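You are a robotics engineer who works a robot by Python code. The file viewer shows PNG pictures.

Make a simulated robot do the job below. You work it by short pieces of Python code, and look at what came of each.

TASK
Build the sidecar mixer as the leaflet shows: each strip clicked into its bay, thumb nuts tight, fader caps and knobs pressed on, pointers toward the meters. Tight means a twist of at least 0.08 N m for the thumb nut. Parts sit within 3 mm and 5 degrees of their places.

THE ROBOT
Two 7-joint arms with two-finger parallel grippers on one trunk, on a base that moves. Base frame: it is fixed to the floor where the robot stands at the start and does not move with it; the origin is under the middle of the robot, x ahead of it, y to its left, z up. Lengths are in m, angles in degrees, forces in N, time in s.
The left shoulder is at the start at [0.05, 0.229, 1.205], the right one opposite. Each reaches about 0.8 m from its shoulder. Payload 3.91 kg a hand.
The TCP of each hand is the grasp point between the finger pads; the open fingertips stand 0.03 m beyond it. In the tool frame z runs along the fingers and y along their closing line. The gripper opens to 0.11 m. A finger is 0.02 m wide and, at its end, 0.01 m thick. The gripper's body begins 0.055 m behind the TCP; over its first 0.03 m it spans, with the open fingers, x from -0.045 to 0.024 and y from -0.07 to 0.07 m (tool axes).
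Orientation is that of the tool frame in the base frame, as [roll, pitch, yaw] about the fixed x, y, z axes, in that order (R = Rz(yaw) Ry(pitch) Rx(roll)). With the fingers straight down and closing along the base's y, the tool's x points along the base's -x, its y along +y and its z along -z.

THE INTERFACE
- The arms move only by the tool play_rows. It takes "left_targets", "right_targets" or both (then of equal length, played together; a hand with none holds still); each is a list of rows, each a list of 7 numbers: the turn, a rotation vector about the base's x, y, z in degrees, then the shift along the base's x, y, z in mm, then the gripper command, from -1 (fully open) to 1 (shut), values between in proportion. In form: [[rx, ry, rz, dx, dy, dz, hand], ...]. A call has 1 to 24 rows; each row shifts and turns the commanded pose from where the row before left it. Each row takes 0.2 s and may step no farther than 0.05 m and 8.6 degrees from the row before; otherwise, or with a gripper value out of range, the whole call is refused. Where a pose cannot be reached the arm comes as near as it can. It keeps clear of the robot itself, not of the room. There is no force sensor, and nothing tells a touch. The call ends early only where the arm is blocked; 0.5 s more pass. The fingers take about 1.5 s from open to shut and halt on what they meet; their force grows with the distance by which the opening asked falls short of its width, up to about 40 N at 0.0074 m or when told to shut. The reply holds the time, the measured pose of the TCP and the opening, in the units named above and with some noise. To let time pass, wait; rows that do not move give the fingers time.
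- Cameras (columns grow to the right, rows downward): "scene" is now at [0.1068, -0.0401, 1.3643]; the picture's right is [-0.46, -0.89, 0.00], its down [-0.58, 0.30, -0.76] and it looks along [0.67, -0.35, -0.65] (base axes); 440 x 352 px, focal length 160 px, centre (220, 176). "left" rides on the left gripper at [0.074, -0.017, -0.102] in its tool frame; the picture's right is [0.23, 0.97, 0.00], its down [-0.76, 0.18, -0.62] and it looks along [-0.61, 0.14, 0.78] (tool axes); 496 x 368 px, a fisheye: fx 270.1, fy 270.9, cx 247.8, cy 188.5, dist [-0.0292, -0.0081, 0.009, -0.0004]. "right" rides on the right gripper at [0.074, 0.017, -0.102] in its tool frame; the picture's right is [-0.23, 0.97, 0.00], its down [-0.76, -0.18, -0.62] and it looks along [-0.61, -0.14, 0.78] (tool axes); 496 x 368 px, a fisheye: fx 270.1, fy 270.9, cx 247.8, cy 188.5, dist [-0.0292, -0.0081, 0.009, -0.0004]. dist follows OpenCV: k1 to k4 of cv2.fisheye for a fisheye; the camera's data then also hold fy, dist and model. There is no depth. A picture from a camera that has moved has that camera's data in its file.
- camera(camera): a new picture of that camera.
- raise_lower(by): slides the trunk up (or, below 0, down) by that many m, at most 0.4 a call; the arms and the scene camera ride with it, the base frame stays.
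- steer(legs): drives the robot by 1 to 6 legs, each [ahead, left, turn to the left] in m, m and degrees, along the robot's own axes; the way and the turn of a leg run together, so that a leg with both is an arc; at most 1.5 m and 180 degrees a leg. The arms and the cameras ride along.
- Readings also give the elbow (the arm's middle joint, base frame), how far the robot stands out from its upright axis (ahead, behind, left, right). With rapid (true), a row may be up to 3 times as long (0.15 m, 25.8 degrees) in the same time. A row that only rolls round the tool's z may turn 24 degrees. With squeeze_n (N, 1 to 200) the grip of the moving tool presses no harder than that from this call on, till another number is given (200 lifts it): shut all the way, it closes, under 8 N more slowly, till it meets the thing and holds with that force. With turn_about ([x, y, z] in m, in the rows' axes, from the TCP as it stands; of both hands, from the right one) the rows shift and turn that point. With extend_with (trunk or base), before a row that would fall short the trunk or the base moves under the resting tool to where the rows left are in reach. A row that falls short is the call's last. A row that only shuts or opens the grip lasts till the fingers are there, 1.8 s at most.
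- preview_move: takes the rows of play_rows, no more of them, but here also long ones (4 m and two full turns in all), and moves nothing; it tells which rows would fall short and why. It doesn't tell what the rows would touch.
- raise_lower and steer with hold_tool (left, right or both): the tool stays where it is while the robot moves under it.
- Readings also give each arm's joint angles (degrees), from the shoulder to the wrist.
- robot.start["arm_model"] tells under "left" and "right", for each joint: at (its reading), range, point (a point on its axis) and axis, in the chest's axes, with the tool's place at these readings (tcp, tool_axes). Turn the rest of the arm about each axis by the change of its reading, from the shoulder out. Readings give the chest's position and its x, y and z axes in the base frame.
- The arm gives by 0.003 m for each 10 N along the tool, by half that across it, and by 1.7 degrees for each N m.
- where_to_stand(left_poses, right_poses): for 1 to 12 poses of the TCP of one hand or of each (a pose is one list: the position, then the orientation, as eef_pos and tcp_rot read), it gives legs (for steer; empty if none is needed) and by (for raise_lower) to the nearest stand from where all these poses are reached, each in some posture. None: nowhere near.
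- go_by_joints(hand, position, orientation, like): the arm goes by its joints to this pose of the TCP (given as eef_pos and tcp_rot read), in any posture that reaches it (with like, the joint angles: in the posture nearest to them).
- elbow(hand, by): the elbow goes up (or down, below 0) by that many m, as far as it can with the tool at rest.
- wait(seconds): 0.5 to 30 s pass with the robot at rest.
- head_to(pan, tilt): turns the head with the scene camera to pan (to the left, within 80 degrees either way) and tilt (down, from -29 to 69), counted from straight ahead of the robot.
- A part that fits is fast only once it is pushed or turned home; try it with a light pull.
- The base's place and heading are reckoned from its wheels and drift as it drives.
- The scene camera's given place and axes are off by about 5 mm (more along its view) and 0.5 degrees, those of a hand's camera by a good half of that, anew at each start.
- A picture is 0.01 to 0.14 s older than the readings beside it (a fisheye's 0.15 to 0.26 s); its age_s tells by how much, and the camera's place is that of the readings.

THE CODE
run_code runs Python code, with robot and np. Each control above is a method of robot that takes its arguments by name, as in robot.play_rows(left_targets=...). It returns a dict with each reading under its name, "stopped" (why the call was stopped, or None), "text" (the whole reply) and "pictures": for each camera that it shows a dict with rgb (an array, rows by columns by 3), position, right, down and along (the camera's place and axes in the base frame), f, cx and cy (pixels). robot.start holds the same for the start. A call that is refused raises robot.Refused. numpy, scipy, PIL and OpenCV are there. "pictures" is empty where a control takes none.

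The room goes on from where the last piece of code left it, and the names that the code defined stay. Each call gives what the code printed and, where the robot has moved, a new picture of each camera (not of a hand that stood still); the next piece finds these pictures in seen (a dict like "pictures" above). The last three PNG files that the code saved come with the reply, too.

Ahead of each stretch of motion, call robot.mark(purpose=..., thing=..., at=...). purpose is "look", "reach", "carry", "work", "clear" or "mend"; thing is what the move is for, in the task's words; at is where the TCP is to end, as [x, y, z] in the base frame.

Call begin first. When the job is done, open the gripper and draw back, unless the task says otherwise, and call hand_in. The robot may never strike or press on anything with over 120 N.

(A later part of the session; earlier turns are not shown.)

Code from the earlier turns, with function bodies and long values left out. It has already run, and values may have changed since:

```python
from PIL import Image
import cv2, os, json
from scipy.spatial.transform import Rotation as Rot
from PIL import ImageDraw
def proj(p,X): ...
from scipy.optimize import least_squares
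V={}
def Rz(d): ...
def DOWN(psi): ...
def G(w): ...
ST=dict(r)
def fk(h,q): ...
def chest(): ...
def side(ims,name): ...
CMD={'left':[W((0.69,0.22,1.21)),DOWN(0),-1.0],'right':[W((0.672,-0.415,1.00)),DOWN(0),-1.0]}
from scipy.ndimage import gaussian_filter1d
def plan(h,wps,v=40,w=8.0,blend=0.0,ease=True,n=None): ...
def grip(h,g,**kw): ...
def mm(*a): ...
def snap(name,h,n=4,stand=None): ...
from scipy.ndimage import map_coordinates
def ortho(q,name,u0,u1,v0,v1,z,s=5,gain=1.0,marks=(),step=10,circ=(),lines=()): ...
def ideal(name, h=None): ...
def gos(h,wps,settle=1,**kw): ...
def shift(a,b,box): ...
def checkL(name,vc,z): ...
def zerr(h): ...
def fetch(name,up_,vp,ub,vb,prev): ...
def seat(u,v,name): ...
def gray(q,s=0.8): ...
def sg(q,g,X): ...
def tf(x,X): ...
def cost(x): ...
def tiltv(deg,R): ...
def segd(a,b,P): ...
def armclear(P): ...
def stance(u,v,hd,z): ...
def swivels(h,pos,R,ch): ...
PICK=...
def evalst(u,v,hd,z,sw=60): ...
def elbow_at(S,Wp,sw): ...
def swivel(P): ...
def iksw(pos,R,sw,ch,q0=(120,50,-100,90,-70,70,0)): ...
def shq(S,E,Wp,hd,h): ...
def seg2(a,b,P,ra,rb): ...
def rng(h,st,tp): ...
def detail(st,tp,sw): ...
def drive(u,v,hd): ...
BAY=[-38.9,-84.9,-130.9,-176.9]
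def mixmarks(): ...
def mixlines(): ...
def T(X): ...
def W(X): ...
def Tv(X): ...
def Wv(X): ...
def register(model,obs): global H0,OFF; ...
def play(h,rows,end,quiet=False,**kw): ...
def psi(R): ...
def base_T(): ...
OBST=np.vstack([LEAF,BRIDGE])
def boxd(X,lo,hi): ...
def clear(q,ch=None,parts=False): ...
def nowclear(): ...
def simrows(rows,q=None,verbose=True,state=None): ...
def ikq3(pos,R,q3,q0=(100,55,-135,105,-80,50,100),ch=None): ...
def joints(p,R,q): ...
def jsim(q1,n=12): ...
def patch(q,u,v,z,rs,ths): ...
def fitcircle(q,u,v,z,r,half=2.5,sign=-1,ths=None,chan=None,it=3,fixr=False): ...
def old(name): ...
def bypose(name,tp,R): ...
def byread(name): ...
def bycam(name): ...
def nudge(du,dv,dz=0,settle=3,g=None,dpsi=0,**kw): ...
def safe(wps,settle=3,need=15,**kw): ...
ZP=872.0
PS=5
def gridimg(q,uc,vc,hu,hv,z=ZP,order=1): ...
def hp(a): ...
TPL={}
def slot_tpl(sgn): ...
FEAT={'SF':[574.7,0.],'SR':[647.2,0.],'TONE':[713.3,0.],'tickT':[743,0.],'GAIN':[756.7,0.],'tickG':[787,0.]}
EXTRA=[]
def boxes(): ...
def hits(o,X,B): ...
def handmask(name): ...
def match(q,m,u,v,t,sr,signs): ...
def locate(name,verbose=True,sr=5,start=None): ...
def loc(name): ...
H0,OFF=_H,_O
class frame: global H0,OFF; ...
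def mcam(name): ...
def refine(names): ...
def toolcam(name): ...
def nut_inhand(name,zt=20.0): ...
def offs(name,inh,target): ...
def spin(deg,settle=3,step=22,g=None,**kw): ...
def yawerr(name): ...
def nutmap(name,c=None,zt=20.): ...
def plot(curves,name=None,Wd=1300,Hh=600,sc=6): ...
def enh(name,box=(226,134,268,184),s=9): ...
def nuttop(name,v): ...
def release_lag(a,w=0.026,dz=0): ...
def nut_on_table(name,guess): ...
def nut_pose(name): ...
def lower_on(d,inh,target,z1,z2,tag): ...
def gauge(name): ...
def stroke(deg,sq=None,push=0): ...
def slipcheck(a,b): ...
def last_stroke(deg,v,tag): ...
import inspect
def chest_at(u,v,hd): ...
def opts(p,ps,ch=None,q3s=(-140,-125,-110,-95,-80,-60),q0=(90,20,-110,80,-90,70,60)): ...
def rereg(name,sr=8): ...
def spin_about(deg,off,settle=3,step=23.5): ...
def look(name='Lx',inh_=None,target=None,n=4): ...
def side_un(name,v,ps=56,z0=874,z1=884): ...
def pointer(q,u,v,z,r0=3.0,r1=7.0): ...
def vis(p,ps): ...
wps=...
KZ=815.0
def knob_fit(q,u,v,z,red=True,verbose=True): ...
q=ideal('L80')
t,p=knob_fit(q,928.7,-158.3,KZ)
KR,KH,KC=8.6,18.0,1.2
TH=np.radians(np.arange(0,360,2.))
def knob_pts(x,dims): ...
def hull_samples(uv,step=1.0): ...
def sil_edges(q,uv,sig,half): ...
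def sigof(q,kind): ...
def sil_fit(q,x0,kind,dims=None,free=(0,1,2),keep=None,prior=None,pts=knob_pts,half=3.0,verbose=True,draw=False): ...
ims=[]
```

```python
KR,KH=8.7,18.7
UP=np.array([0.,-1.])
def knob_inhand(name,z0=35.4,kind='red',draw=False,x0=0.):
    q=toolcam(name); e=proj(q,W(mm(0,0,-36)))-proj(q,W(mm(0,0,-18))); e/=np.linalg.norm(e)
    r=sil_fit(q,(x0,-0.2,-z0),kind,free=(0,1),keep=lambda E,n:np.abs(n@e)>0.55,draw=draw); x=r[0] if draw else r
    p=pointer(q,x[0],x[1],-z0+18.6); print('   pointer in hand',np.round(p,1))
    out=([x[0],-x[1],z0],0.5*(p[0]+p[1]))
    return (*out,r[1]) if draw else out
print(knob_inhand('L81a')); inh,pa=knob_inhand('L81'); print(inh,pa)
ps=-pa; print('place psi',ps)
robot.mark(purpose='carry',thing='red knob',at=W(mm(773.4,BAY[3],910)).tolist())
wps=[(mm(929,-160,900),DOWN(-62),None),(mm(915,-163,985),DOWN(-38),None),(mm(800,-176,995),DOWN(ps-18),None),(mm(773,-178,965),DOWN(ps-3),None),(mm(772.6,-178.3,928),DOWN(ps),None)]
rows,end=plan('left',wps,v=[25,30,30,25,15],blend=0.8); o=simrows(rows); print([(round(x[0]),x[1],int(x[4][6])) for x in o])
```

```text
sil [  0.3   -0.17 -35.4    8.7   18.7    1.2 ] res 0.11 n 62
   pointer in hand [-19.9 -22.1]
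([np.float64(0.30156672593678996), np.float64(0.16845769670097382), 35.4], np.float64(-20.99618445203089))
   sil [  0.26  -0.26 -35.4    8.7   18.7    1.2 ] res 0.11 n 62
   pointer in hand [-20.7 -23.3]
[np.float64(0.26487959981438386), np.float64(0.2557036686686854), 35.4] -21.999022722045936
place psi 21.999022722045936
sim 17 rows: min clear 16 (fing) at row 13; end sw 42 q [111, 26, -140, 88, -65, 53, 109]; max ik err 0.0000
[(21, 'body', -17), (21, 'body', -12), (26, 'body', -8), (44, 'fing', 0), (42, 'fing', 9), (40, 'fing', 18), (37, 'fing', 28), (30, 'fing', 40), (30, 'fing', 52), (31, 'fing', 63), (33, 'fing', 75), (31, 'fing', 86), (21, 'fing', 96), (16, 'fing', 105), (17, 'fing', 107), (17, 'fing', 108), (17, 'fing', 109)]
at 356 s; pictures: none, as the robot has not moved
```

```python
ps=21.0
wps=[(mm(929,-160,900),DOWN(-62),None),(mm(915,-163,985),DOWN(-38),None),(mm(800,-176,995),DOWN(ps-18),None),(mm(773,-178,965),DOWN(ps-3),None),(mm(772.6,-178.3,928),DOWN(ps),None)]
safe(wps,v=[25,30,30,25,15],blend=0.8,need=12)
BIAS=np.array([0.5,2.0,-2.5])
GU,TU=773.4,730.0
look('L82',n=8); inh,pa,im=knob_inhand('L82',draw=True); d=offs('L82',inh,(GU,BAY[3])); print(d,'pointer',pa+psi(V['L82'][0]['loc'][1]))
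side([im,ortho(loc('L82'),None,700,810,-200,-100,ZP,s=6,step=10,marks=[(u,v) for u in(GU,TU) for v in BAY])],'a.png')
```

```text
sim 17 rows: min clear 16 (fing) at row 13; end sw 42 q [111, 26, -140, 88, -65, 53, 108]; max ik err 0.0000
left cmd [ 772.6 -178.3  928. ] psi 21.0 err [-0.6 -1.2  0. ] rot [ 0.   0.2 -0.3] open 0.0166 t 360.3 q [103, 33, -126, 88, -77, 62, 112] sw 29 cl 20
L82 n 11 rms 0.19 tcp [ 773.74 -175.4   925.74] vs cmd [ 1.14  2.9  -2.26] rot vs cmd [-0.09  0.23 -0.18]
   sil [  0.18  -0.27 -35.4    8.7   18.7    1.2 ] res 0.21 n 62
   pointer in hand [-22.  -23.5]
[ -0.46013818  -1.25095463 890.34076499] pointer -1.9072784091098711
at 360 s; pictures: scene, left, a.png
```

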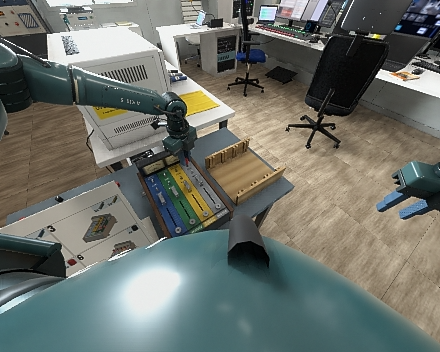

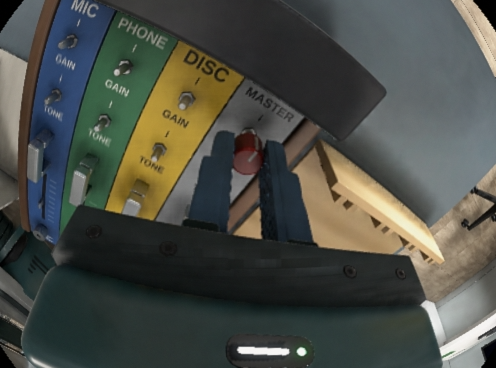

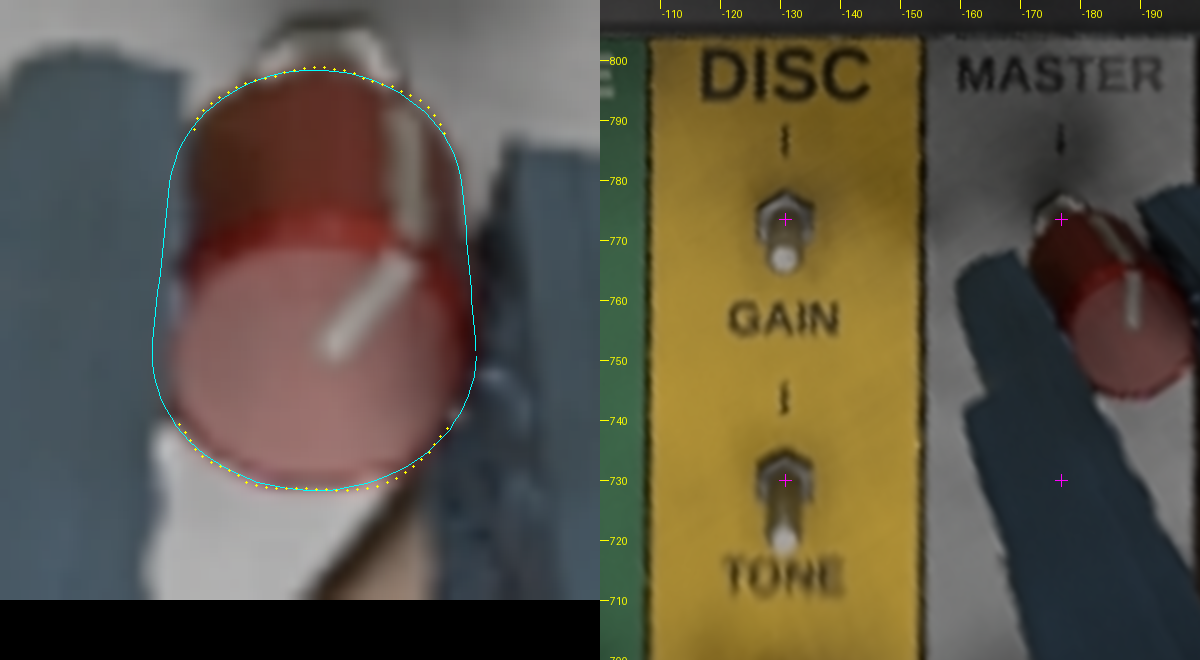

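```python
def lower(d,z1,dpsi=0,settle=3):
    p=T(CMD['left'][0])*1e3; R=Rz(dpsi)*CMD['left'][1]
    gos('left',[(mm(p[0]+d[0],p[1]+d[1],p[2]-1.5),R,None),(mm(p[0]+d[0],p[1]+d[1],p[2]-(d[2]-z1)),None,None)],v=[1.6,4],settle=settle,ease=False)
lower(d,881.0,dpsi=1.2)
d=look('L83',inh,(GU,BAY[3]),n=8); i2,pa,im=knob_inhand('L83',draw=True); print(pa+psi(V['L83'][0]['loc'][1])); im.save('a.png')
```

```text
left cmd [ 772.1 -179.6  918.7] psi 22.2 err [-1.9 -0.4 -0.4] rot [-0.1  0.2 -0.6] open 0.0166 t 361.8 q [102, 32, -126, 88, -77, 61, 113] sw 29 cl 20
L83 n 10 rms 0.19 tcp [ 773.14 -176.6   915.68] vs cmd [ 1.    2.95 -2.98] rot vs cmd [-0.24  0.33 -0.41]
   offset to target [  0.2    0.04 880.28]
   sil [  0.21  -0.16 -35.4    8.7   18.7    1.2 ] res 0.23 n 62
   pointer in hand [-23.3 -23.5]
-1.59943121987029
at 362 s; pictures: scene, left, a.png
```

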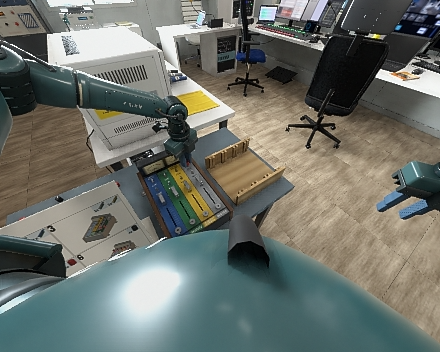

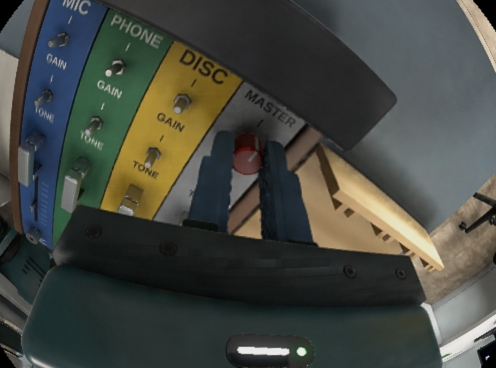

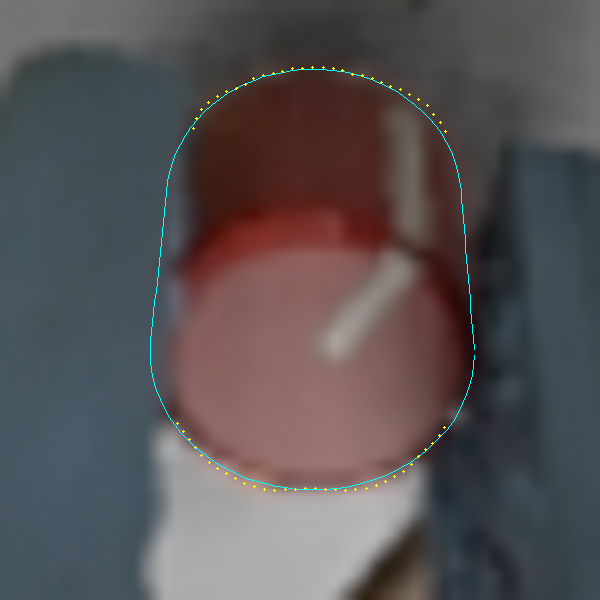

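```python
robot.mark(purpose='work',thing='red knob',at=W(mm(773.4,BAY[3],909)).tolist())
nudge(0.1,0,-12,dpsi=0.8,settle=3)
d=look('L84',inh,(GU,BAY[3]),n=8); i2,pa,im=knob_inhand('L84',draw=True); print(pa+psi(V['L84'][0]['loc'][1])); im.save('a.png')
```

```text
left cmd [ 772.2 -179.6  906.7] psi 23.0 err [-1.6 -1.1  5.7] rot [-0.1  0.2 -0.5] open 0.0166 t 363.1 q [101, 32, -126, 87, -78, 61, 114] sw 29 cl 19
L84 n 10 rms 0.19 tcp [ 773.23 -176.65  908.28] vs cmd [0.99 2.9  1.62] rot vs cmd [-0.24  0.27 -0.22]
   offset to target [  0.07   0.08 872.88]
   sil [  0.12  -0.2  -35.4    8.7   18.7    1.2 ] res 0.14 n 62
   pointer in hand [-22.9 -23.6]
-0.4423547023994381
at 363 s; pictures: scene, left, a.png
```

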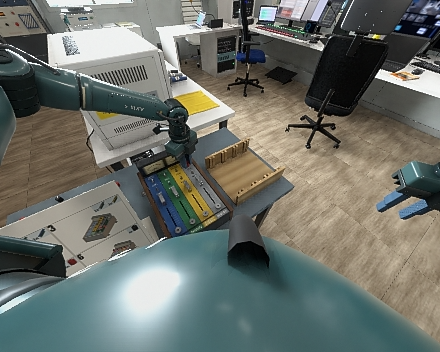

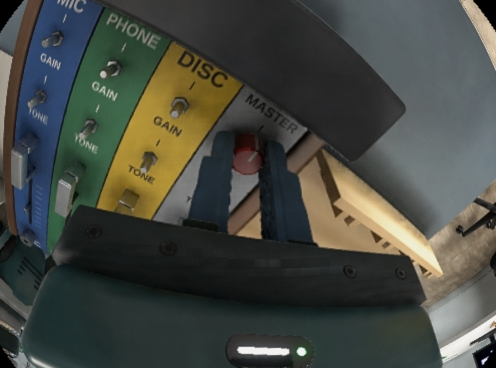

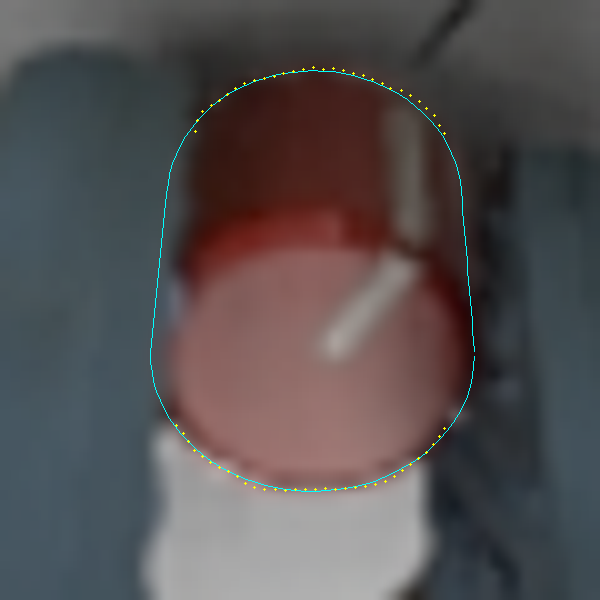

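```python
nudge(0,0,-4.5,settle=3)
d=look('L85',inh,(GU,BAY[3]),n=8); knob_inhand('L85')
nudge(0,0,11.0,settle=3)
d=look('L86',inh,(GU,BAY[3]),n=8); knob_inhand('L86')
```

```text
left cmd [ 772.2 -179.6  902.2] psi 23.0 err [-1.6 -1.1 10.1] rot [-0.1  0.1 -0.5] open 0.0166 t 364.0 q [101, 32, -126, 87, -78, 61, 114] sw 29 cl 18
L85 n 10 rms 0.19 tcp [ 773.21 -176.64  908.28] vs cmd [0.97 2.91 6.12] rot vs cmd [-0.27  0.19 -0.23]
   offset to target [  0.04   0.08 872.88]
   sil [  0.12  -0.17 -35.4    8.7   18.7    1.2 ] res 0.15 n 62
   pointer in hand [-23.1 -23.7]
left cmd [ 772.2 -179.6  913.2] psi 23.0 err [-1.9 -1.3 -0.5] rot [ 0.   0.2 -0.5] open 0.0166 t 365.3 q [101, 32, -126, 87, -78, 61, 114] sw 29 cl 18
L86 n 10 rms 0.20 tcp [ 772.96 -176.77  908.66] vs cmd [ 0.73  2.78 -4.5 ] rot vs cmd [-0.15  0.33 -0.22]
   offset to target [  0.37   0.14 873.26]
   sil [  0.08  -0.26 -35.4    8.7   18.7    1.2 ] res 0.21 n 62
   pointer in hand [-22.2 -22.3]
at 365 s; pictures: scene
```

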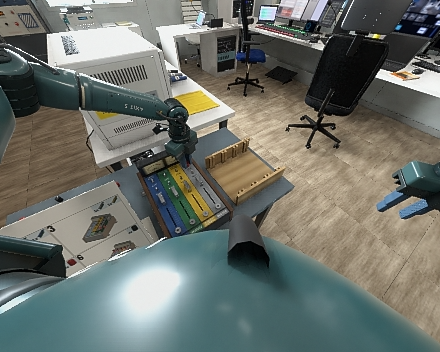

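```python
nudge(0,0,1.6,settle=3)
d=look('L87',inh,(GU,BAY[3]),n=8); knob_inhand('L87')
```

```text
left cmd [ 772.2 -179.6  914.8] psi 23.0 err [-1.9 -1.3 -2.1] rot [ 0.3  0.1 -0.3] open 0.0166 t 366.2 q [101, 32, -126, 87, -78, 61, 114] sw 29 cl 18
L87 n 10 rms 0.22 tcp [ 772.93 -176.82  908.69] vs cmd [ 0.69  2.73 -6.07] rot vs cmd [ 0.01  0.3  -0.15]
   offset to target [  0.38   0.09 873.29]
   sil [  0.11  -0.46 -35.4    8.7   18.7    1.2 ] res 0.19 n 62
   pointer in hand [-20.2 -24.4]
at 366 s; pictures: scene
```

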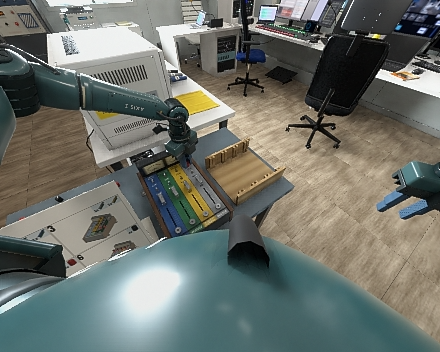

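```python
EXTRA.append(((GU-9,BAY[3]-9,872),(GU+9,BAY[3]+9,892)))
print(robot.start['arm_model']['left']['range'])
for k in ('r1','r2','r4','k1','k2','k3','k4','c1','c2','c3','c4'):
    print(k,PICK[k]); opts((*PICK[k],830),0,q3s=(-140,-125,-110,-90),q0=(90,60,-120,90,-90,60,20))
```

```text
[[-66.0, 170.0], [-23.0, 147.0], [-147.0, 147.0], [2.0, 144.0], [-164.0, 164.0], [-115.0, 115.0], [-172.0, 172.0]]
r1 (900, 90)
   [99, 66, -140, 83, -79, 50, 54] cl 57 body sw 36 err 0.0
   [90, 69, -125, 83, -86, 55, 55] cl 57 body sw 28 err 0.0
   [79, 71, -110, 83, -90, 59, 55] cl 57 body sw 22 err 0.0
   [64, 72, -90, 83, -96, 64, 55] cl 52 upper sw 14 err 0.0
r2 (760, 129)
   [101, 87, -140, 117, -109, 56, 77] cl 39 fore sw 24 err 0.0
   [87, 88, -125, 117, -110, 57, 77] cl 38 fore sw 23 err 0.0
   [72, 88, -110, 117, -110, 57, 77] cl 37 fore sw 22 err 0.0
   [53, 88, -90, 117, -110, 58, 77] cl 36 fore sw 22 err 0.0
r4 (921, 396)
   [96, 91, -140, 58, -63, 54, 0] cl 70 fore sw 40 err 0.0
   [80, 91, -125, 58, -62, 54, 0] cl 71 fore sw 41 err 0.0
   [65, 91, -110, 58, -62, 53, 0] cl 72 fore sw 42 err 0.0
   [44, 91, -90, 58, -61, 53, -1] cl 73 fore sw 42 err 0.0
k1 (950, 287)
   [96, 81, -140, 63, -65, 53, 16] cl 85 upper sw 40 err 0.0
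   [85, 82, -125, 63, -70, 55, 17] cl 78 upper sw 35 err 0.0
   [73, 83, -110, 63, -73, 57, 17] cl 72 upper sw 32 err 0.0
   [56, 83, -90, 63, -77, 59, 18] cl 65 upper sw 28 err 0.0
k2 (857, 339)
   [118, 111, -140, 85, -99, 66, 22] cl 4 fore sw 11 err 0.0
   [89, 103, -125, 85, -86, 55, 23] cl 43 fore sw 28 err 0.0
   [69, 101, -110, 85, -81, 50, 22] cl 57 fore sw 35 err 0.0
   [43, 100, -90, 85, -75, 45, 21] cl 70 fore sw 42 err 0.0
k3 (883, 261)
   [106, 93, -140, 86, -88, 56, 34] cl 61 fore sw 26 err 0.0
   [90, 93, -125, 86, -87, 55, 34] cl 65 fore sw 28 err 0.0
   [74, 92, -110, 86, -86, 54, 34] cl 68 fore sw 29 err 0.0
   [53, 92, -90, 86, -85, 53, 34] cl 71 fore sw 30 err 0.0
k4 (822, 130)
   [103, 82, -140, 104, -98, 53, 66] cl 75 fore sw 27 err 0.0
   [89, 83, -125, 104, -100, 56, 66] cl 70 fore sw 24 err 0.0
   [76, 84, -110, 104, -101, 57, 65] cl 65 fore sw 22 err 0.0
   [57, 84, -90, 104, -102, 59, 65] cl 60 fore sw 20 err 0.0
c1 (824, 409)
   [119, 120, -135, 81, -102, 69, 10] cl -26 fore sw 6 err 12.5
   [148, 139, -125, 83, -131, 95, -2] cl -39 fore sw -36 err 0.0
   [59, 107, -110, 83, -70, 43, 8] cl 49 fore sw 46 err 0.0
   [28, 105, -90, 83, -56, 35, 2] cl 67 fore sw 59 err 0.0
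c2 (808, 319)
   [129, 126, -139, 98, -114, 79, 26] cl -39 fore sw -7 err 3.3
   [90, 110, -125, 99, -96, 55, 33] cl 20 fore sw 25 err 0.0
   [66, 106, -110, 99, -89, 47, 33] cl 40 fore sw 36 err 0.0
   [39, 105, -90, 99, -82, 39, 32] cl 56 fore sw 46 err 0.0
c3 (915, 204)
   [101, 80, -140, 80, -79, 52, 37] cl 90 upper sw 33 err 0.0
   [89, 82, -125, 80, -83, 55, 38] cl 81 upper sw 29 err 0.0
   [76, 83, -110, 80, -85, 57, 38] cl 75 upper sw 26 err 0.0
   [59, 83, -90, 80, -88, 59, 38] cl 67 upper sw 23 err 0.0
c4 (911, 144)
   [100, 73, -140, 82, -79, 51, 46] cl 94 upper sw 35 err 0.0
   [89, 75, -125, 82, -84, 55, 47] cl 82 upper sw 29 err 0.0
   [78, 77, -110, 82, -88, 58, 47] cl 72 upper sw 24 err 0.0
   [62, 77, -90, 82, -92, 62, 47] cl 58 upper sw 18 err 0.0
at 366 s; pictures: none, as the robot has not moved
```

```python
def table_knob(name,guess,kind='red',z0=797.0,draw=True):
    q=ideal(name); x=sil_fit(q,(*guess,z0),kind,free=(0,1),half=7,verbose=False); x,im=sil_fit(q,x[:3],kind,free=(0,1),draw=True); sil_fit(q,x[:3],kind,free=(0,1,2))
    p=pointer(q,x[0],x[1],z0+18.6); print('   pointer',np.round(p,1)); return x[:2],0.5*(p[0]+p[1]),im
robot.mark(purpose='clear',thing='red knob',at=W(mm(772,-178,945)).tolist())
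grip('left',G(0.032),quiet=True)
safe([(mm(772,-179,945),None,None)],v=16,settle=0,ease=False,quiet=True,need=8)
robot.mark(purpose='reach',thing='red knob',at=W(mm(900,90,833)).tolist())
wps=[(mm(785,-150,985),DOWN(24),None),(mm(860,0,985),DOWN(27),None),(mm(897,82,930),DOWN(30),None),(mm(900,90,872),DOWN(30),None)]
safe(wps,v=[30,40,35,22],blend=0.8,need=15)
snap('L88','left',6); c,al,im=table_knob('L88',(900,90)); im.save('a.png')
```

```text
sim 2 rows: min clear 17 (fing) at row 0; end sw 28 q [105, 33, -125, 89, -76, 64, 114]; max ik err 0.0000
sim 13 rows: min clear 12 (fing) at row 0; end sw 28 q [105, 70, -137, 88, -83, 58, 85]; max ik err 0.0000
[(12, 'fing'), (17, 'fing'), (25, 'fing'), (25, 'fing'), (25, 'fing'), (25, 'fing'), (23, 'fing'), (39, 'fing'), (64, 'fing'), (76, 'body'), (71, 'body'), (69, 'body'), (71, 'body')]
Traceback (most recent call last):
  File "code126", line 9, in <module>
    safe(wps,v=[30,40,35,22],blend=0.8,need=15)
    ~~~~^^^^^^^^^^^^^^^^^^^^^^^^^^^^^^^^^^^^^^^
  File "code56", line 5, in safe
    if min(x[0] for x in o)<need or max(x[3] for x in o)>1e-3: print([(round(x[0]),x[1]) for x in o]); raise RuntimeError('not safe')
                                                                                                       ^^^^^^^^^^^^^^^^^^^^^^^^^^^^^^
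RuntimeError: not safe
at 368 s; pictures: scene, left
```

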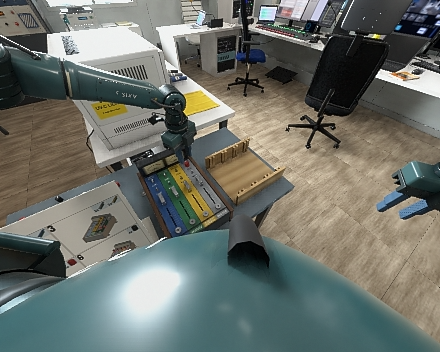

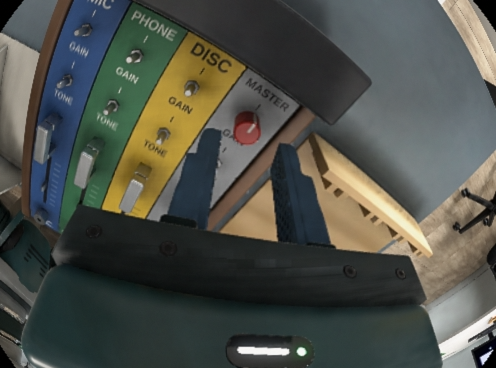

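```python
look('L88s',n=8); q=loc('L88s')
x=sil_fit(q,(GU,BAY[3],873),'red',free=(1,2)); print(pointer(q,x[0],x[1],x[2]+18.6))
wps=[(mm(772,-155,985),DOWN(24),None),(mm(860,0,985),DOWN(27),None),(mm(897,82,930),DOWN(30),None),(mm(900,90,872),DOWN(30),None)]
safe(wps,v=[30,40,35,22],blend=0.8,need=14)
snap('L88','left',6); c,al,im=table_knob('L88',(900,90)); im.save('a.png')
```

```text
L88s n 10 rms 0.20 tcp [ 773.26 -176.46  944.08] vs cmd [ 1.26  2.54 -0.92] rot vs cmd [-0.33 -0.13 -0.17]
   sil [ 773.4  -176.67  874.56    8.7    18.7     1.2 ] res 0.06 n 100
(np.float64(1.6668114833327081), np.float64(-0.25070382479003683))
sim 13 rows: min clear 16 (fing) at row 0; end sw 28 q [105, 70, -137, 88, -83, 58, 85]; max ik err 0.0000
left cmd [900.  90. 872.] psi 30.0 err [-0.9 -1.3 -2.1] rot [-0.   0.1 -0.4] open 0.0315 t 371.2 q [96, 72, -125, 87, -86, 61, 85] sw 24 cl 70
   sil [898.05  85.38 797.     8.7   18.7    1.2 ] res 0.25 n 96
   sil [899.5   87.01 801.04   8.7   18.7    1.2 ] res 0.13 n 98
   pointer [103.6 104.5]
at 371 s; pictures: scene, left, a.png
```

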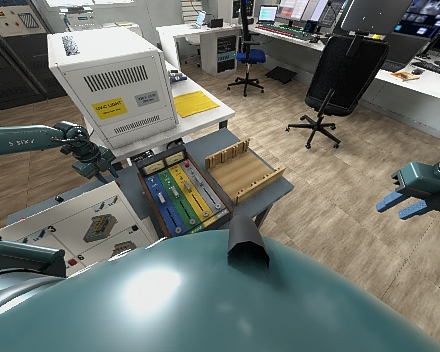

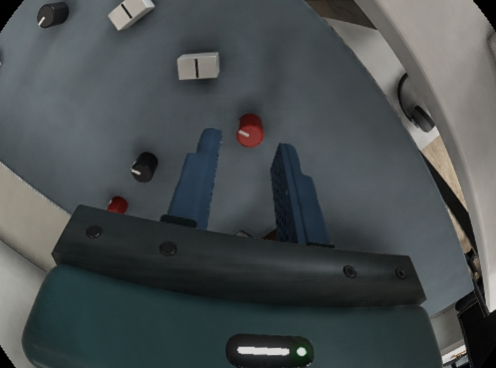

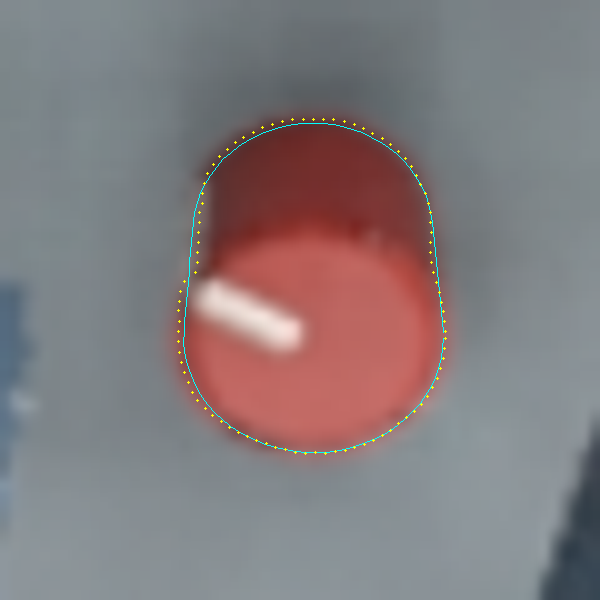

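```python
safe([(mm(899.0,86.4,852),None,None),(mm(899.0,86.4,833.5),None,None)],v=[14,10],settle=2,need=12)
snap('L89a','left',8)
grip('left',1.0)
snap('L89','left',6)
for n,g in (('L81a',35.4),('L89a',35.4)):
    q=toolcam(n); x=sil_fit(q,(0,0,-35.4),'red',free=(0,1,2)); print(pointer(q,x[0],x[1],x[2]+18.6))
inh,pa,im=knob_inhand('L89',draw=True); im.save('a.png')
```

```text
sim 5 rows: min clear 67 (body) at row 3; end sw 28 q [91, 69, -126, 84, -85, 55, 86]; max ik err 0.0000
left cmd [899.   86.4 833.5] psi 30.0 err [-1.   0.5  2.1] rot [-0.   0.1 -0.4] open 0.0315 t 372.7 q [90, 70, -124, 84, -86, 56, 85] sw 27 cl 66
left cmd [899.   86.4 833.5] psi 30.0 err [-1.1  0.6  1.9] rot [-0.   0.1 -0.4] open 0.0167 t 374.1 q [90, 70, -124, 84, -86, 56, 85] sw 27 cl 66
   sil [  0.59   0.03 -34.88   8.7   18.7    1.2 ] res 0.12 n 123
(np.float64(-21.10262839928771), np.float64(-22.098255254374408))
   sil [  0.87  -0.2  -34.24   8.7   18.7    1.2 ] res 0.12 n 123
(np.float64(73.95299302536816), np.float64(77.9555395250693))
   sil [  0.22  -0.22 -35.4    8.7   18.7    1.2 ] res 0.21 n 62
   pointer in hand [73.9 79.5]
at 374 s; pictures: scene, left, a.png
```

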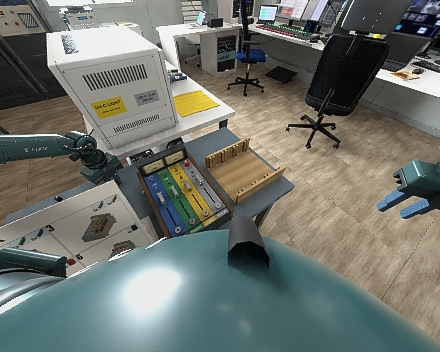

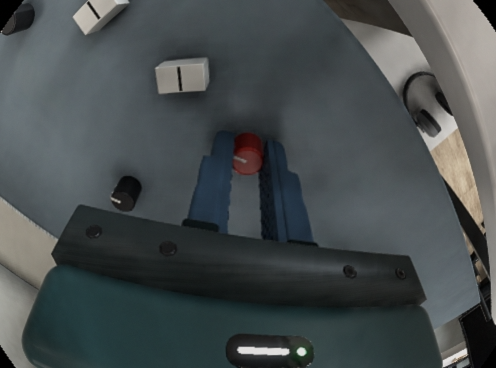

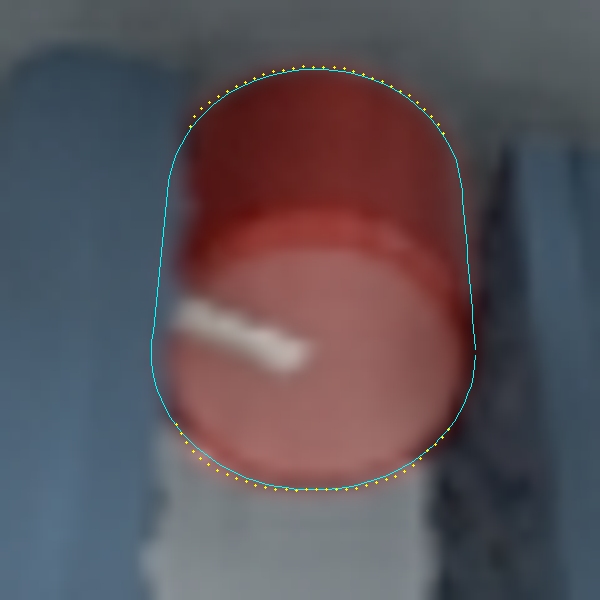

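```python
ps=-75.0; tgt=(GU,BAY[2]); MB=np.array([1.1,2.7])
robot.mark(purpose='carry',thing='red knob',at=W(mm(*tgt,910)).tolist())
wps=[(mm(895,86,880),DOWN(24),None),(mm(810,45,965),DOWN(-10),None),(mm(770,-25,968),DOWN(-35),None),(mm(770,-120,955),DOWN(ps+6),None),(mm(*(tgt-MB),928),DOWN(ps),None)]
safe(wps,v=[25,35,35,35,15],w=8.4,blend=0.8,need=12)
look('L90',n=8); inh,pa,im=knob_inhand('L90',draw=True); d=offs('L90',inh,tgt); print(d,'pointer',pa+psi(V['L90'][0]['loc'][1]))
side([im,ortho(loc('L90'),None,720,810,-200,-100,ZP,s=6,step=10,marks=[(u,v) for u in(GU,TU) for v in BAY])],'a.png')
x=sil_fit(loc('L90'),(GU,BAY[3],873.5),'red',free=(0,2)); print(pointer(loc('L90'),x[0],x[1],x[2]+18.6))
```

```text
sim 16 rows: min clear 3 (fing) at row 15; end sw 17 q [97, 45, -115, 97, -87, 70, 18]; max ik err 0.0000
[(67, 'body'), (63, 'body'), (48, 'body'), (45, 'body'), (40, 'fing'), (29, 'fing'), (13, 'fing'), (20, 'fing'), (20, 'fing'), (12, 'fing'), (9, 'fing'), (7, 'fing'), (6, 'fing'), (5, 'fing'), (4, 'fing'), (3, 'fing')]
Traceback (most recent call last):
  File "code129", line 4, in <module>
    safe(wps,v=[25,35,35,35,15],w=8.4,blend=0.8,need=12)
    ~~~~^^^^^^^^^^^^^^^^^^^^^^^^^^^^^^^^^^^^^^^^^^^^^^^^
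  File "code56", line 5, in safe
    if min(x[0] for x in o)<need or max(x[3] for x in o)>1e-3: print([(round(x[0]),x[1]) for x in o]); raise RuntimeError('not safe')
                                                                                                       ^^^^^^^^^^^^^^^^^^^^^^^^^^^^^^
RuntimeError: not safe
at 374 s; pictures: none, as the robot has not moved
```

```python
def clear(q,ch=None,parts=False):
    c,A=ch or chest(); p,M,P,Ax=fk('left',q); P=T(P@A.T+c); tp=T(A@p+c); Mt=Rz(-H0).as_matrix()@A@M
    X=(OBST-tp)@Mt; w=ST['left_opening']/2
    d=dict(upper=seg2(P[1],P[3],OBST,.05,.048),fore=seg2(P[3],P[5],OBST,.045,.036),wrist=seg2(P[5],tp-0.1*Mt[:,2],OBST,.042,.04),
      body=min(boxd(X,(-.024,-.056,-.1),(.024,.056,-.053)),boxd(X,(-.045,-.018,-.1),(0,.018,-.053))),cam=boxd(X,(.055,-.04,-.135),(.104,.006,-.088)),
      fing=min(boxd(X,(-.0105,-w-.0165,-.055),(.0105,w+.0165,.008)),boxd(X,(-.0105,-w-.0105,0),(.0105,w+.0105,.036 if w<0.011 else .03))))
    k=min(d,key=d.get); return (d[k]*1e3,k,swivel(P))
wps=[(mm(895,86,880),DOWN(24),None),(mm(805,50,968),DOWN(-10),None),(mm(765,-25,972),DOWN(-35),None),(mm(767,-120,958),DOWN(ps+6),None),(mm(*(tgt-MB),928),DOWN(ps),None)]
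safe(wps,v=[25,35,35,35,15],w=8.4,blend=0.8,need=10)
look('L90',n=8); inh,pa,im=knob_inhand('L90',draw=True); d=offs('L90',inh,tgt); print(d,'pointer',pa+psi(V['L90'][0]['loc'][1]))
side([im,ortho(loc('L90'),None,720,810,-200,-100,ZP,s=6,step=10,marks=[(u,v) for u in(GU,TU) for v in BAY])],'a.png')
x=sil_fit(loc('L90'),(GU,BAY[3],873.5),'red',free=(0,2)); print(pointer(loc('L90'),x[0],x[1],x[2]+18.6))
```

```text
sim 17 rows: min clear 12 (fing) at row 16; end sw 17 q [97, 45, -115, 97, -87, 70, 18]; max ik err 0.0000
left cmd [ 772.3 -133.6  928. ] psi -75.0 err [-0.7 -1.2  1. ] rot [-0.   0.1 -0.1] open 0.0167 t 378.2 q [96, 45, -114, 97, -88, 70, 18] sw 17 cl 13
L90 n 3 rms 0.11 tcp [ 772.98 -131.96  928.31] vs cmd [0.68 1.64 0.31] rot vs cmd [0.01 0.11 0.15]
   sil [  0.04  -0.23 -35.4    8.7   18.7    1.2 ] res 0.21 n 62
   pointer in hand [73.8 75.7]
[  0.69986556   1.15786484 892.91380016] pointer -0.06398644437418
   sil [ 773.01 -176.9   873.82    8.7    18.7     1.2 ] res 0.16 n 111
(np.float64(3.4002157995054745), np.float64(2.0433375775553486))
at 378 s; pictures: scene, left, a.png
```

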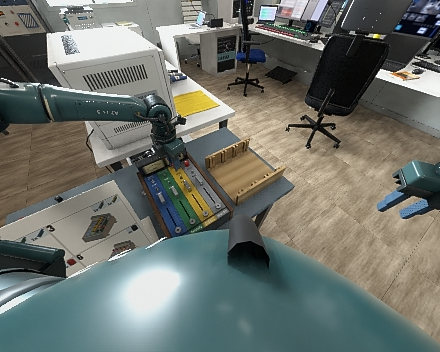

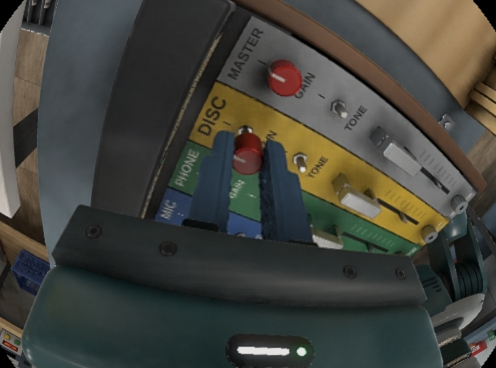

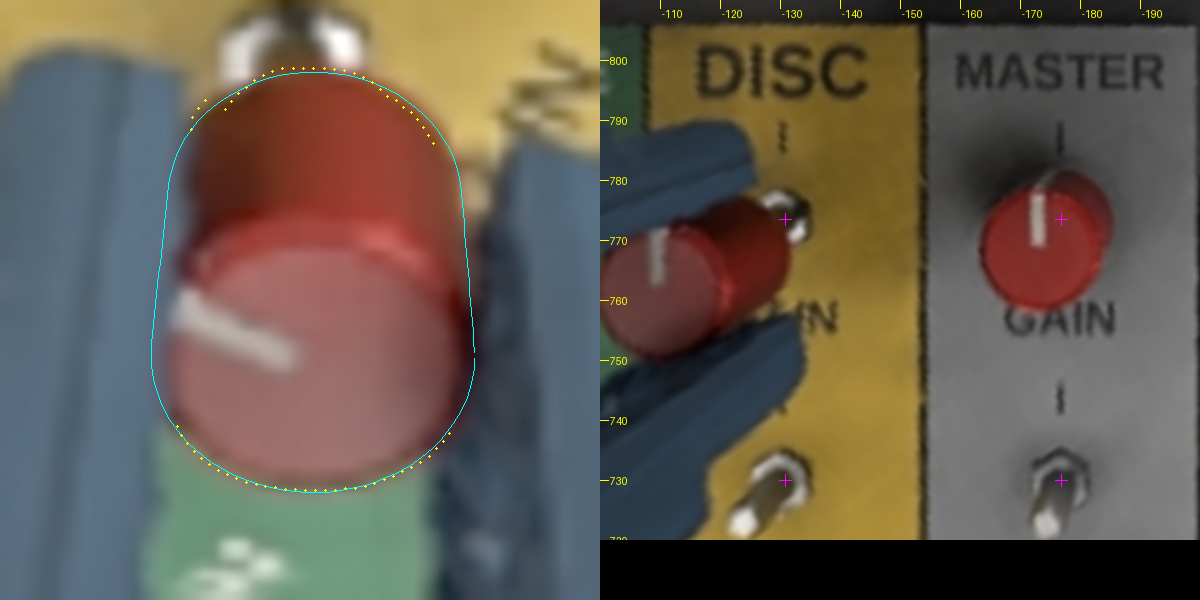

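```python
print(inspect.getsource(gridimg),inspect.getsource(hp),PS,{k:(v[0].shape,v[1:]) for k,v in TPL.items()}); print([(o[0],o[1],round(o[3],2)) for o in V['L90'][0]['obs']])
SPEC={}
def addspec(name,i,u,dv,hu,hv,tag):
    q=loc(name); a=hp(gridimg(q,u,BAY[i]+dv,hu+3,hv+3)[0])[15:-15,15:-15]; TPL[tag]=(a,hu,hv); SPEC[tag]=(i,u,dv); return a
A=[]
for i,hv in enumerate((10,15,14,17)):
    A.append(addspec('L88s' if i<3 else 'L88s',i,797.5,0,4.5,hv,'name%d'%i))
side([Image.fromarray(np.clip(128+a/np.abs(a).max()*127,0,255).astype(np.uint8)).convert('RGB').resize((a.shape[1]*2,a.shape[0]*2)) for a in A],'a.png')
ortho(loc('L88s'),'b.png',700,815,-200,-15,ZP,s=7,step=10,marks=[(u,v) for u in(GU,TU) for v in BAY])
```

```text
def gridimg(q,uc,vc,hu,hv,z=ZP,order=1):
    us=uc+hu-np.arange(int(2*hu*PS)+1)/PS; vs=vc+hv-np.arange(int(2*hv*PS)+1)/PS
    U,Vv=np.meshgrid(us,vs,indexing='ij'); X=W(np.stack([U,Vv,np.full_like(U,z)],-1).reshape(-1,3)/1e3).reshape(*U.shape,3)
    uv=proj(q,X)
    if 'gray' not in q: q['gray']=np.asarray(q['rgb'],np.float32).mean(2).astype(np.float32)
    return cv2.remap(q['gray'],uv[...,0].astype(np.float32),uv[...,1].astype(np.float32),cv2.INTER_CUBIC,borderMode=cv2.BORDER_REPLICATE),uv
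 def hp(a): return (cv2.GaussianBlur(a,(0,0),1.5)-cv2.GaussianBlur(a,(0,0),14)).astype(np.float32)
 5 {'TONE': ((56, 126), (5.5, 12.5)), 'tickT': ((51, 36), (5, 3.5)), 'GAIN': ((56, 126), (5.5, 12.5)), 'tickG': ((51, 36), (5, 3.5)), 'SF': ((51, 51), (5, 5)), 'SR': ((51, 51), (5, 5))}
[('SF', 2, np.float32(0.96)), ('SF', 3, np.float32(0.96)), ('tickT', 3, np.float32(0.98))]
at 378 s; pictures: a.png, b.png
```

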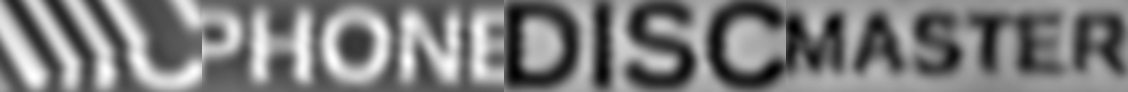

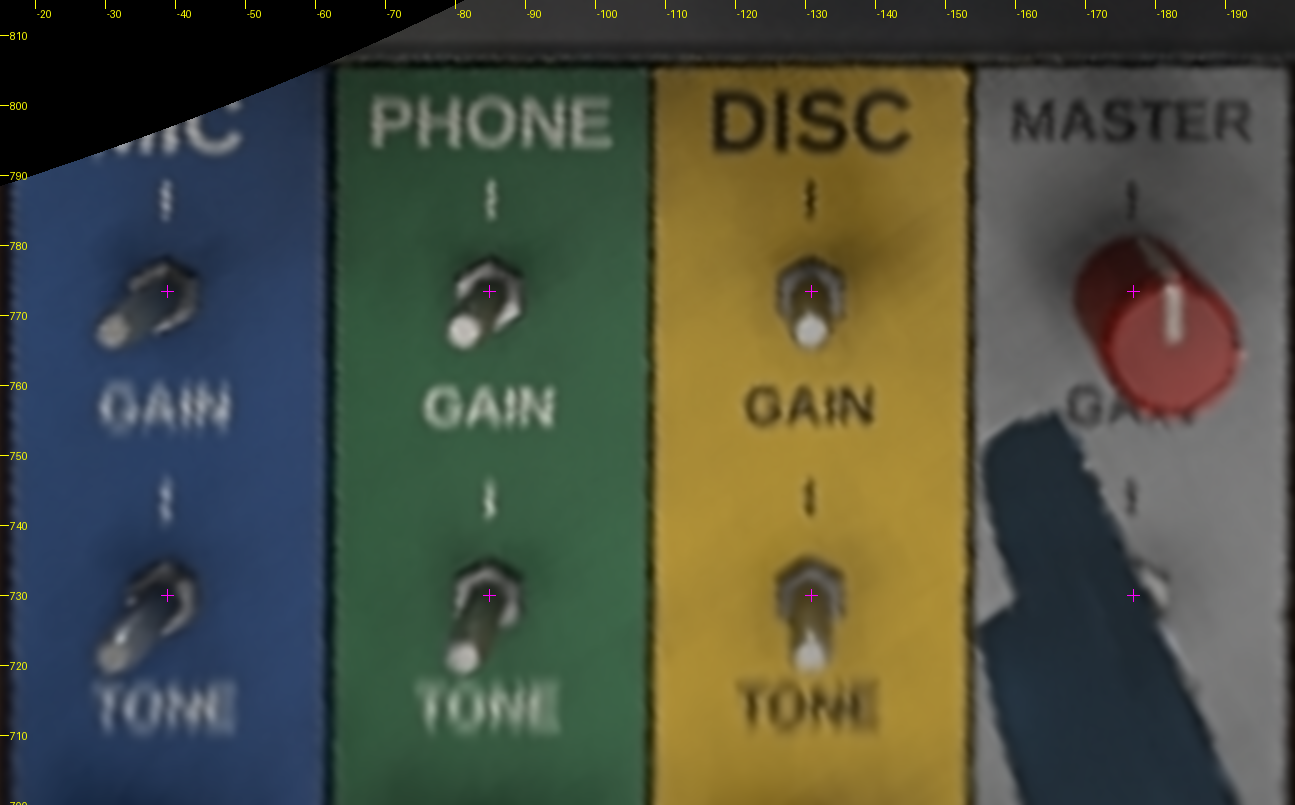

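```python
addspec('L82',0,797.5,0,4.5,10,'name0')
def locate(name,verbose=True,sr=5,start=None):
    p=V[name][0]; tp0,R0=start or p['read']; m=handmask(name); x=np.zeros(6)
    def cam(x): return bypose(name,tp0+x[:3]/1e3,Rot.from_rotvec(np.radians(x[3:]))*R0)
    F=[(t,i,u,v+dv,1 if (t[0]=='S' or i<2) else -1) for i,v in enumerate(BAY) for t,(u,dv) in FEAT.items()]+[(t,i,u,BAY[i]+dv,1) for t,(i,u,dv) in SPEC.items()]
    for s_ in (sr,2):
        q=cam(x); O=[]; X=[]
        for t,i,u,v,sg in F:
            r=match(q,m,u,v,t,s_,sg)
            if r: O.append((t,i,proj(q,W(mm(r[0],r[1],ZP))),r[2])); X.append((u,v,ZP))
        X=W(np.array(X)/1e3); uv=np.array([o[2] for o in O])
        s=least_squares(lambda x:np.r_[((proj(cam(x),X)-uv)/0.25).ravel(),x[:3]/5,x[3:]/[.15,.15,.5]],x,loss='soft_l1'); x=s.x
    e=proj(cam(x),X)-uv; tp=tp0+x[:3]/1e3; R=Rot.from_rotvec(np.radians(x[3:]))*R0
    p['loc']=(tp,R); p['obs']=O; p['frame']=(H0,OFF.copy())
    if verbose: print(name,'n',len(O),'rms %.2f'%np.sqrt((e**2).mean()),'tcp',(T(tp)*1e3).round(2),'vs cmd',(Tv(tp-p['cmd'][0])*1e3).round(2),'rot vs cmd',Tv(np.degrees((R*p['cmd'][1].inv()).as_rotvec())).round(2))
    return tp,R
locate('L82'); locate('L90'); d=offs('L90',inh,tgt); print(d)
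assert np.abs(d[:2]).max()<3 and 888<d[2]<896
lower(d,880.5)
d=look('L91',inh,tgt,n=8); i2,pa=knob_inhand('L91'); print(pa+psi(V['L91'][0]['loc'][1]))
```

```text
L82 n 10 rms 0.18 tcp [ 773.77 -175.39  925.57] vs cmd [ 1.17  2.91 -2.43] rot vs cmd [-0.06  0.25 -0.15]
L90 n 5 rms 0.12 tcp [ 772.72 -131.84  927.35] vs cmd [ 0.42  1.76 -0.65] rot vs cmd [-0.    0.28  0.15]
[  1.06345881   1.0490504  891.95329631]
left cmd [ 773.4 -132.6  916.5] psi -75.0 err [-1.9 -1.3 -1. ] rot [0.1 0.2 0.1] open 0.0167 t 379.7 q [95, 44, -114, 96, -88, 69, 18] sw 17 cl 12
L91 n 4 rms 0.08 tcp [ 773.89 -130.76  914.45] vs cmd [ 0.52  1.79 -2.1 ] rot vs cmd [0.17 0.33 0.2 ]
   offset to target [ -0.07  -0.15 879.05]
   sil [  0.04  -0.2  -35.4    8.7   18.7    1.2 ] res 0.12 n 62
   pointer in hand [73.1 75. ]
-0.760020654441675
at 380 s; pictures: scene, left
```

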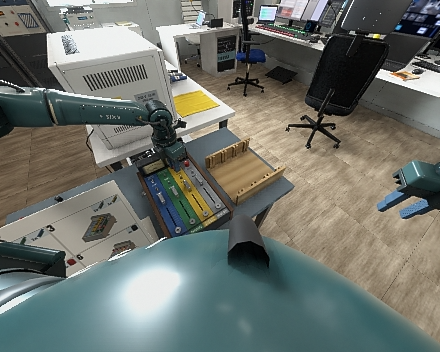

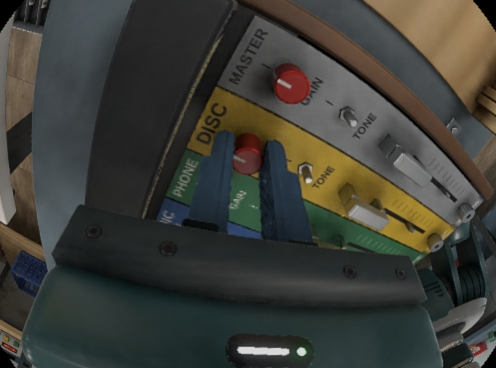

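```python
def press(d,inh,tgt,tag,thing,seat=873.0,give=7.5,pull=3.0,dpsi=0):
    robot.mark(purpose='work',thing=thing,at=W(mm(*tgt,seat+inh[2])).tolist())
    nudge(0.5*d[0],0.5*d[1],seat-give-d[2],settle=3,dpsi=dpsi)
    a=look(tag+'p',inh,tgt,n=6); r0=ST['left_eef_pos'][2]
    if a[2]>seat+2.0: print('not down'); return False
    nudge(0,0,give+pull+(a[2]-seat),settle=3)
    b=look(tag+'q',inh,tgt,n=6); print('   rose by %.2f (reading %.2f)'%(b[2]-a[2],(ST['left_eef_pos'][2]-r0)*1e3))
    return b[2]-a[2]<1.0
ok=press(d,inh,tgt,'L92','red knob'); print(ok); knob_inhand('L92p'); knob_inhand('L92q')
```

```text
left cmd [ 773.3 -132.6  903. ] psi -75.0 err [-2.3 -1.   9. ] rot [-0.2  0.3  0. ] open 0.0167 t 381.0 q [94, 44, -114, 96, -89, 68, 18] sw 17 cl 12
L92p n 4 rms 0.07 tcp [ 773.59 -130.51  909.11] vs cmd [0.26 2.11 6.11] rot vs cmd [-0.14  0.31  0.23]
   offset to target [  0.22  -0.2  873.71]
left cmd [ 773.3 -132.6  914.2] psi -75.0 err [-2.1  0.7 -1.3] rot [-0.1  0.4  0. ] open 0.0167 t 382.3 q [94, 44, -114, 96, -89, 69, 18] sw 17 cl 12
L92q n 4 rms 0.10 tcp [ 774.15 -130.29  911.87] vs cmd [ 0.82  2.33 -2.34] rot vs cmd [-0.07  0.49  0.14]
   offset to target [ -0.23  -0.46 876.48]
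   rose by 2.76 (reading 0.90)
False
   sil [ -1.13  -0.41 -35.4    8.7   18.7    1.2 ] res 0.41 n 62
   pointer in hand [62.  75.8]
   sil [ -0.16  -0.16 -35.4    8.7   18.7    1.2 ] res 0.15 n 62
   pointer in hand [71.9 76.3]
at 382 s; pictures: scene
```

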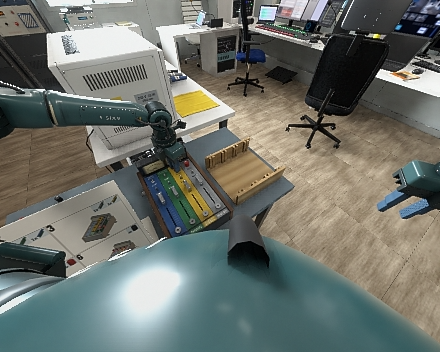

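```python
side([enh(n,(216,112,280,184),7) for n in('L91','L92p','L92q')],'a.png')
side([enh(n,(216,112,280,184),7) for n in('L83','L85','L87')],'b.png')
for n in ('L91','L92p','L92q'):
    q=loc(n); print(n,[(o[0],o[1]) for o in V[n][0]['obs']]); x=sil_fit(q,(GU,BAY[3],873.5),'red',free=(0,1)); sil_fit(q,(GU,BAY[3],873.5),'red',free=(0,1,2))
for n in ('L83','L85','L87','L91','L92p','L92q'):
    q=toolcam(n); print(n,fitcircle(q,0.2,-0.2,-17.4,7.3,half=1.2,sign=-1,chan=(0,.5,.5),ths=np.r_[-50:51:4,130:231:4].astype(float)).round(2),fitcircle(q,0.2,-0.2,-17.4,7.3,half=1.2,sign=-1,chan=(0,.5,.5),ths=np.r_[-50:51:4,130:231:4].astype(float),fixr=True).round(2))
```

```text
L91 [('SF', 2), ('SF', 3), ('tickT', 3), ('name3', 3)]
   sil [ 772.76 -176.86  873.5     8.7    18.7     1.2 ] res 0.16 n 122
   sil [ 773.37 -177.18  875.18    8.7    18.7     1.2 ] res 0.11 n 124
L92p [('SF', 2), ('SF', 3), ('tickT', 3), ('name3', 3)]
   sil [ 772.8  -176.84  873.5     8.7    18.7     1.2 ] res 0.12 n 127
   sil [ 773.   -176.95  874.04    8.7    18.7     1.2 ] res 0.11 n 128
L92q [('SF', 2), ('SF', 3), ('tickT', 3), ('name3', 3)]
   sil [ 772.77 -176.83  873.5     8.7    18.7     1.2 ] res 0.14 n 125
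   sil [ 773.28 -177.1   874.88    8.7    18.7     1.2 ] res 0.10 n 126
L83 [ 0.37 -0.49  7.21  0.09] [ 0.34 -0.44  7.3   0.12]
L85 [ 0.26 -0.37  7.18  0.1 ] [ 0.24 -0.33  7.3   0.14]
L87 [ 0.21 -0.15  7.16  0.1 ] [ 0.2  -0.26  7.3   0.13]
L91 [ 0.09 -0.09  7.12  0.1 ] [ 0.09 -0.26  7.3   0.18]
L92p [0.09 0.01 7.13 0.1 ] [ 0.08 -0.18  7.3   0.15]
L92q [-0.08  0.04  7.24  0.11] [-0.1  -0.    7.3   0.12]
at 382 s; pictures: a.png, b.png
```

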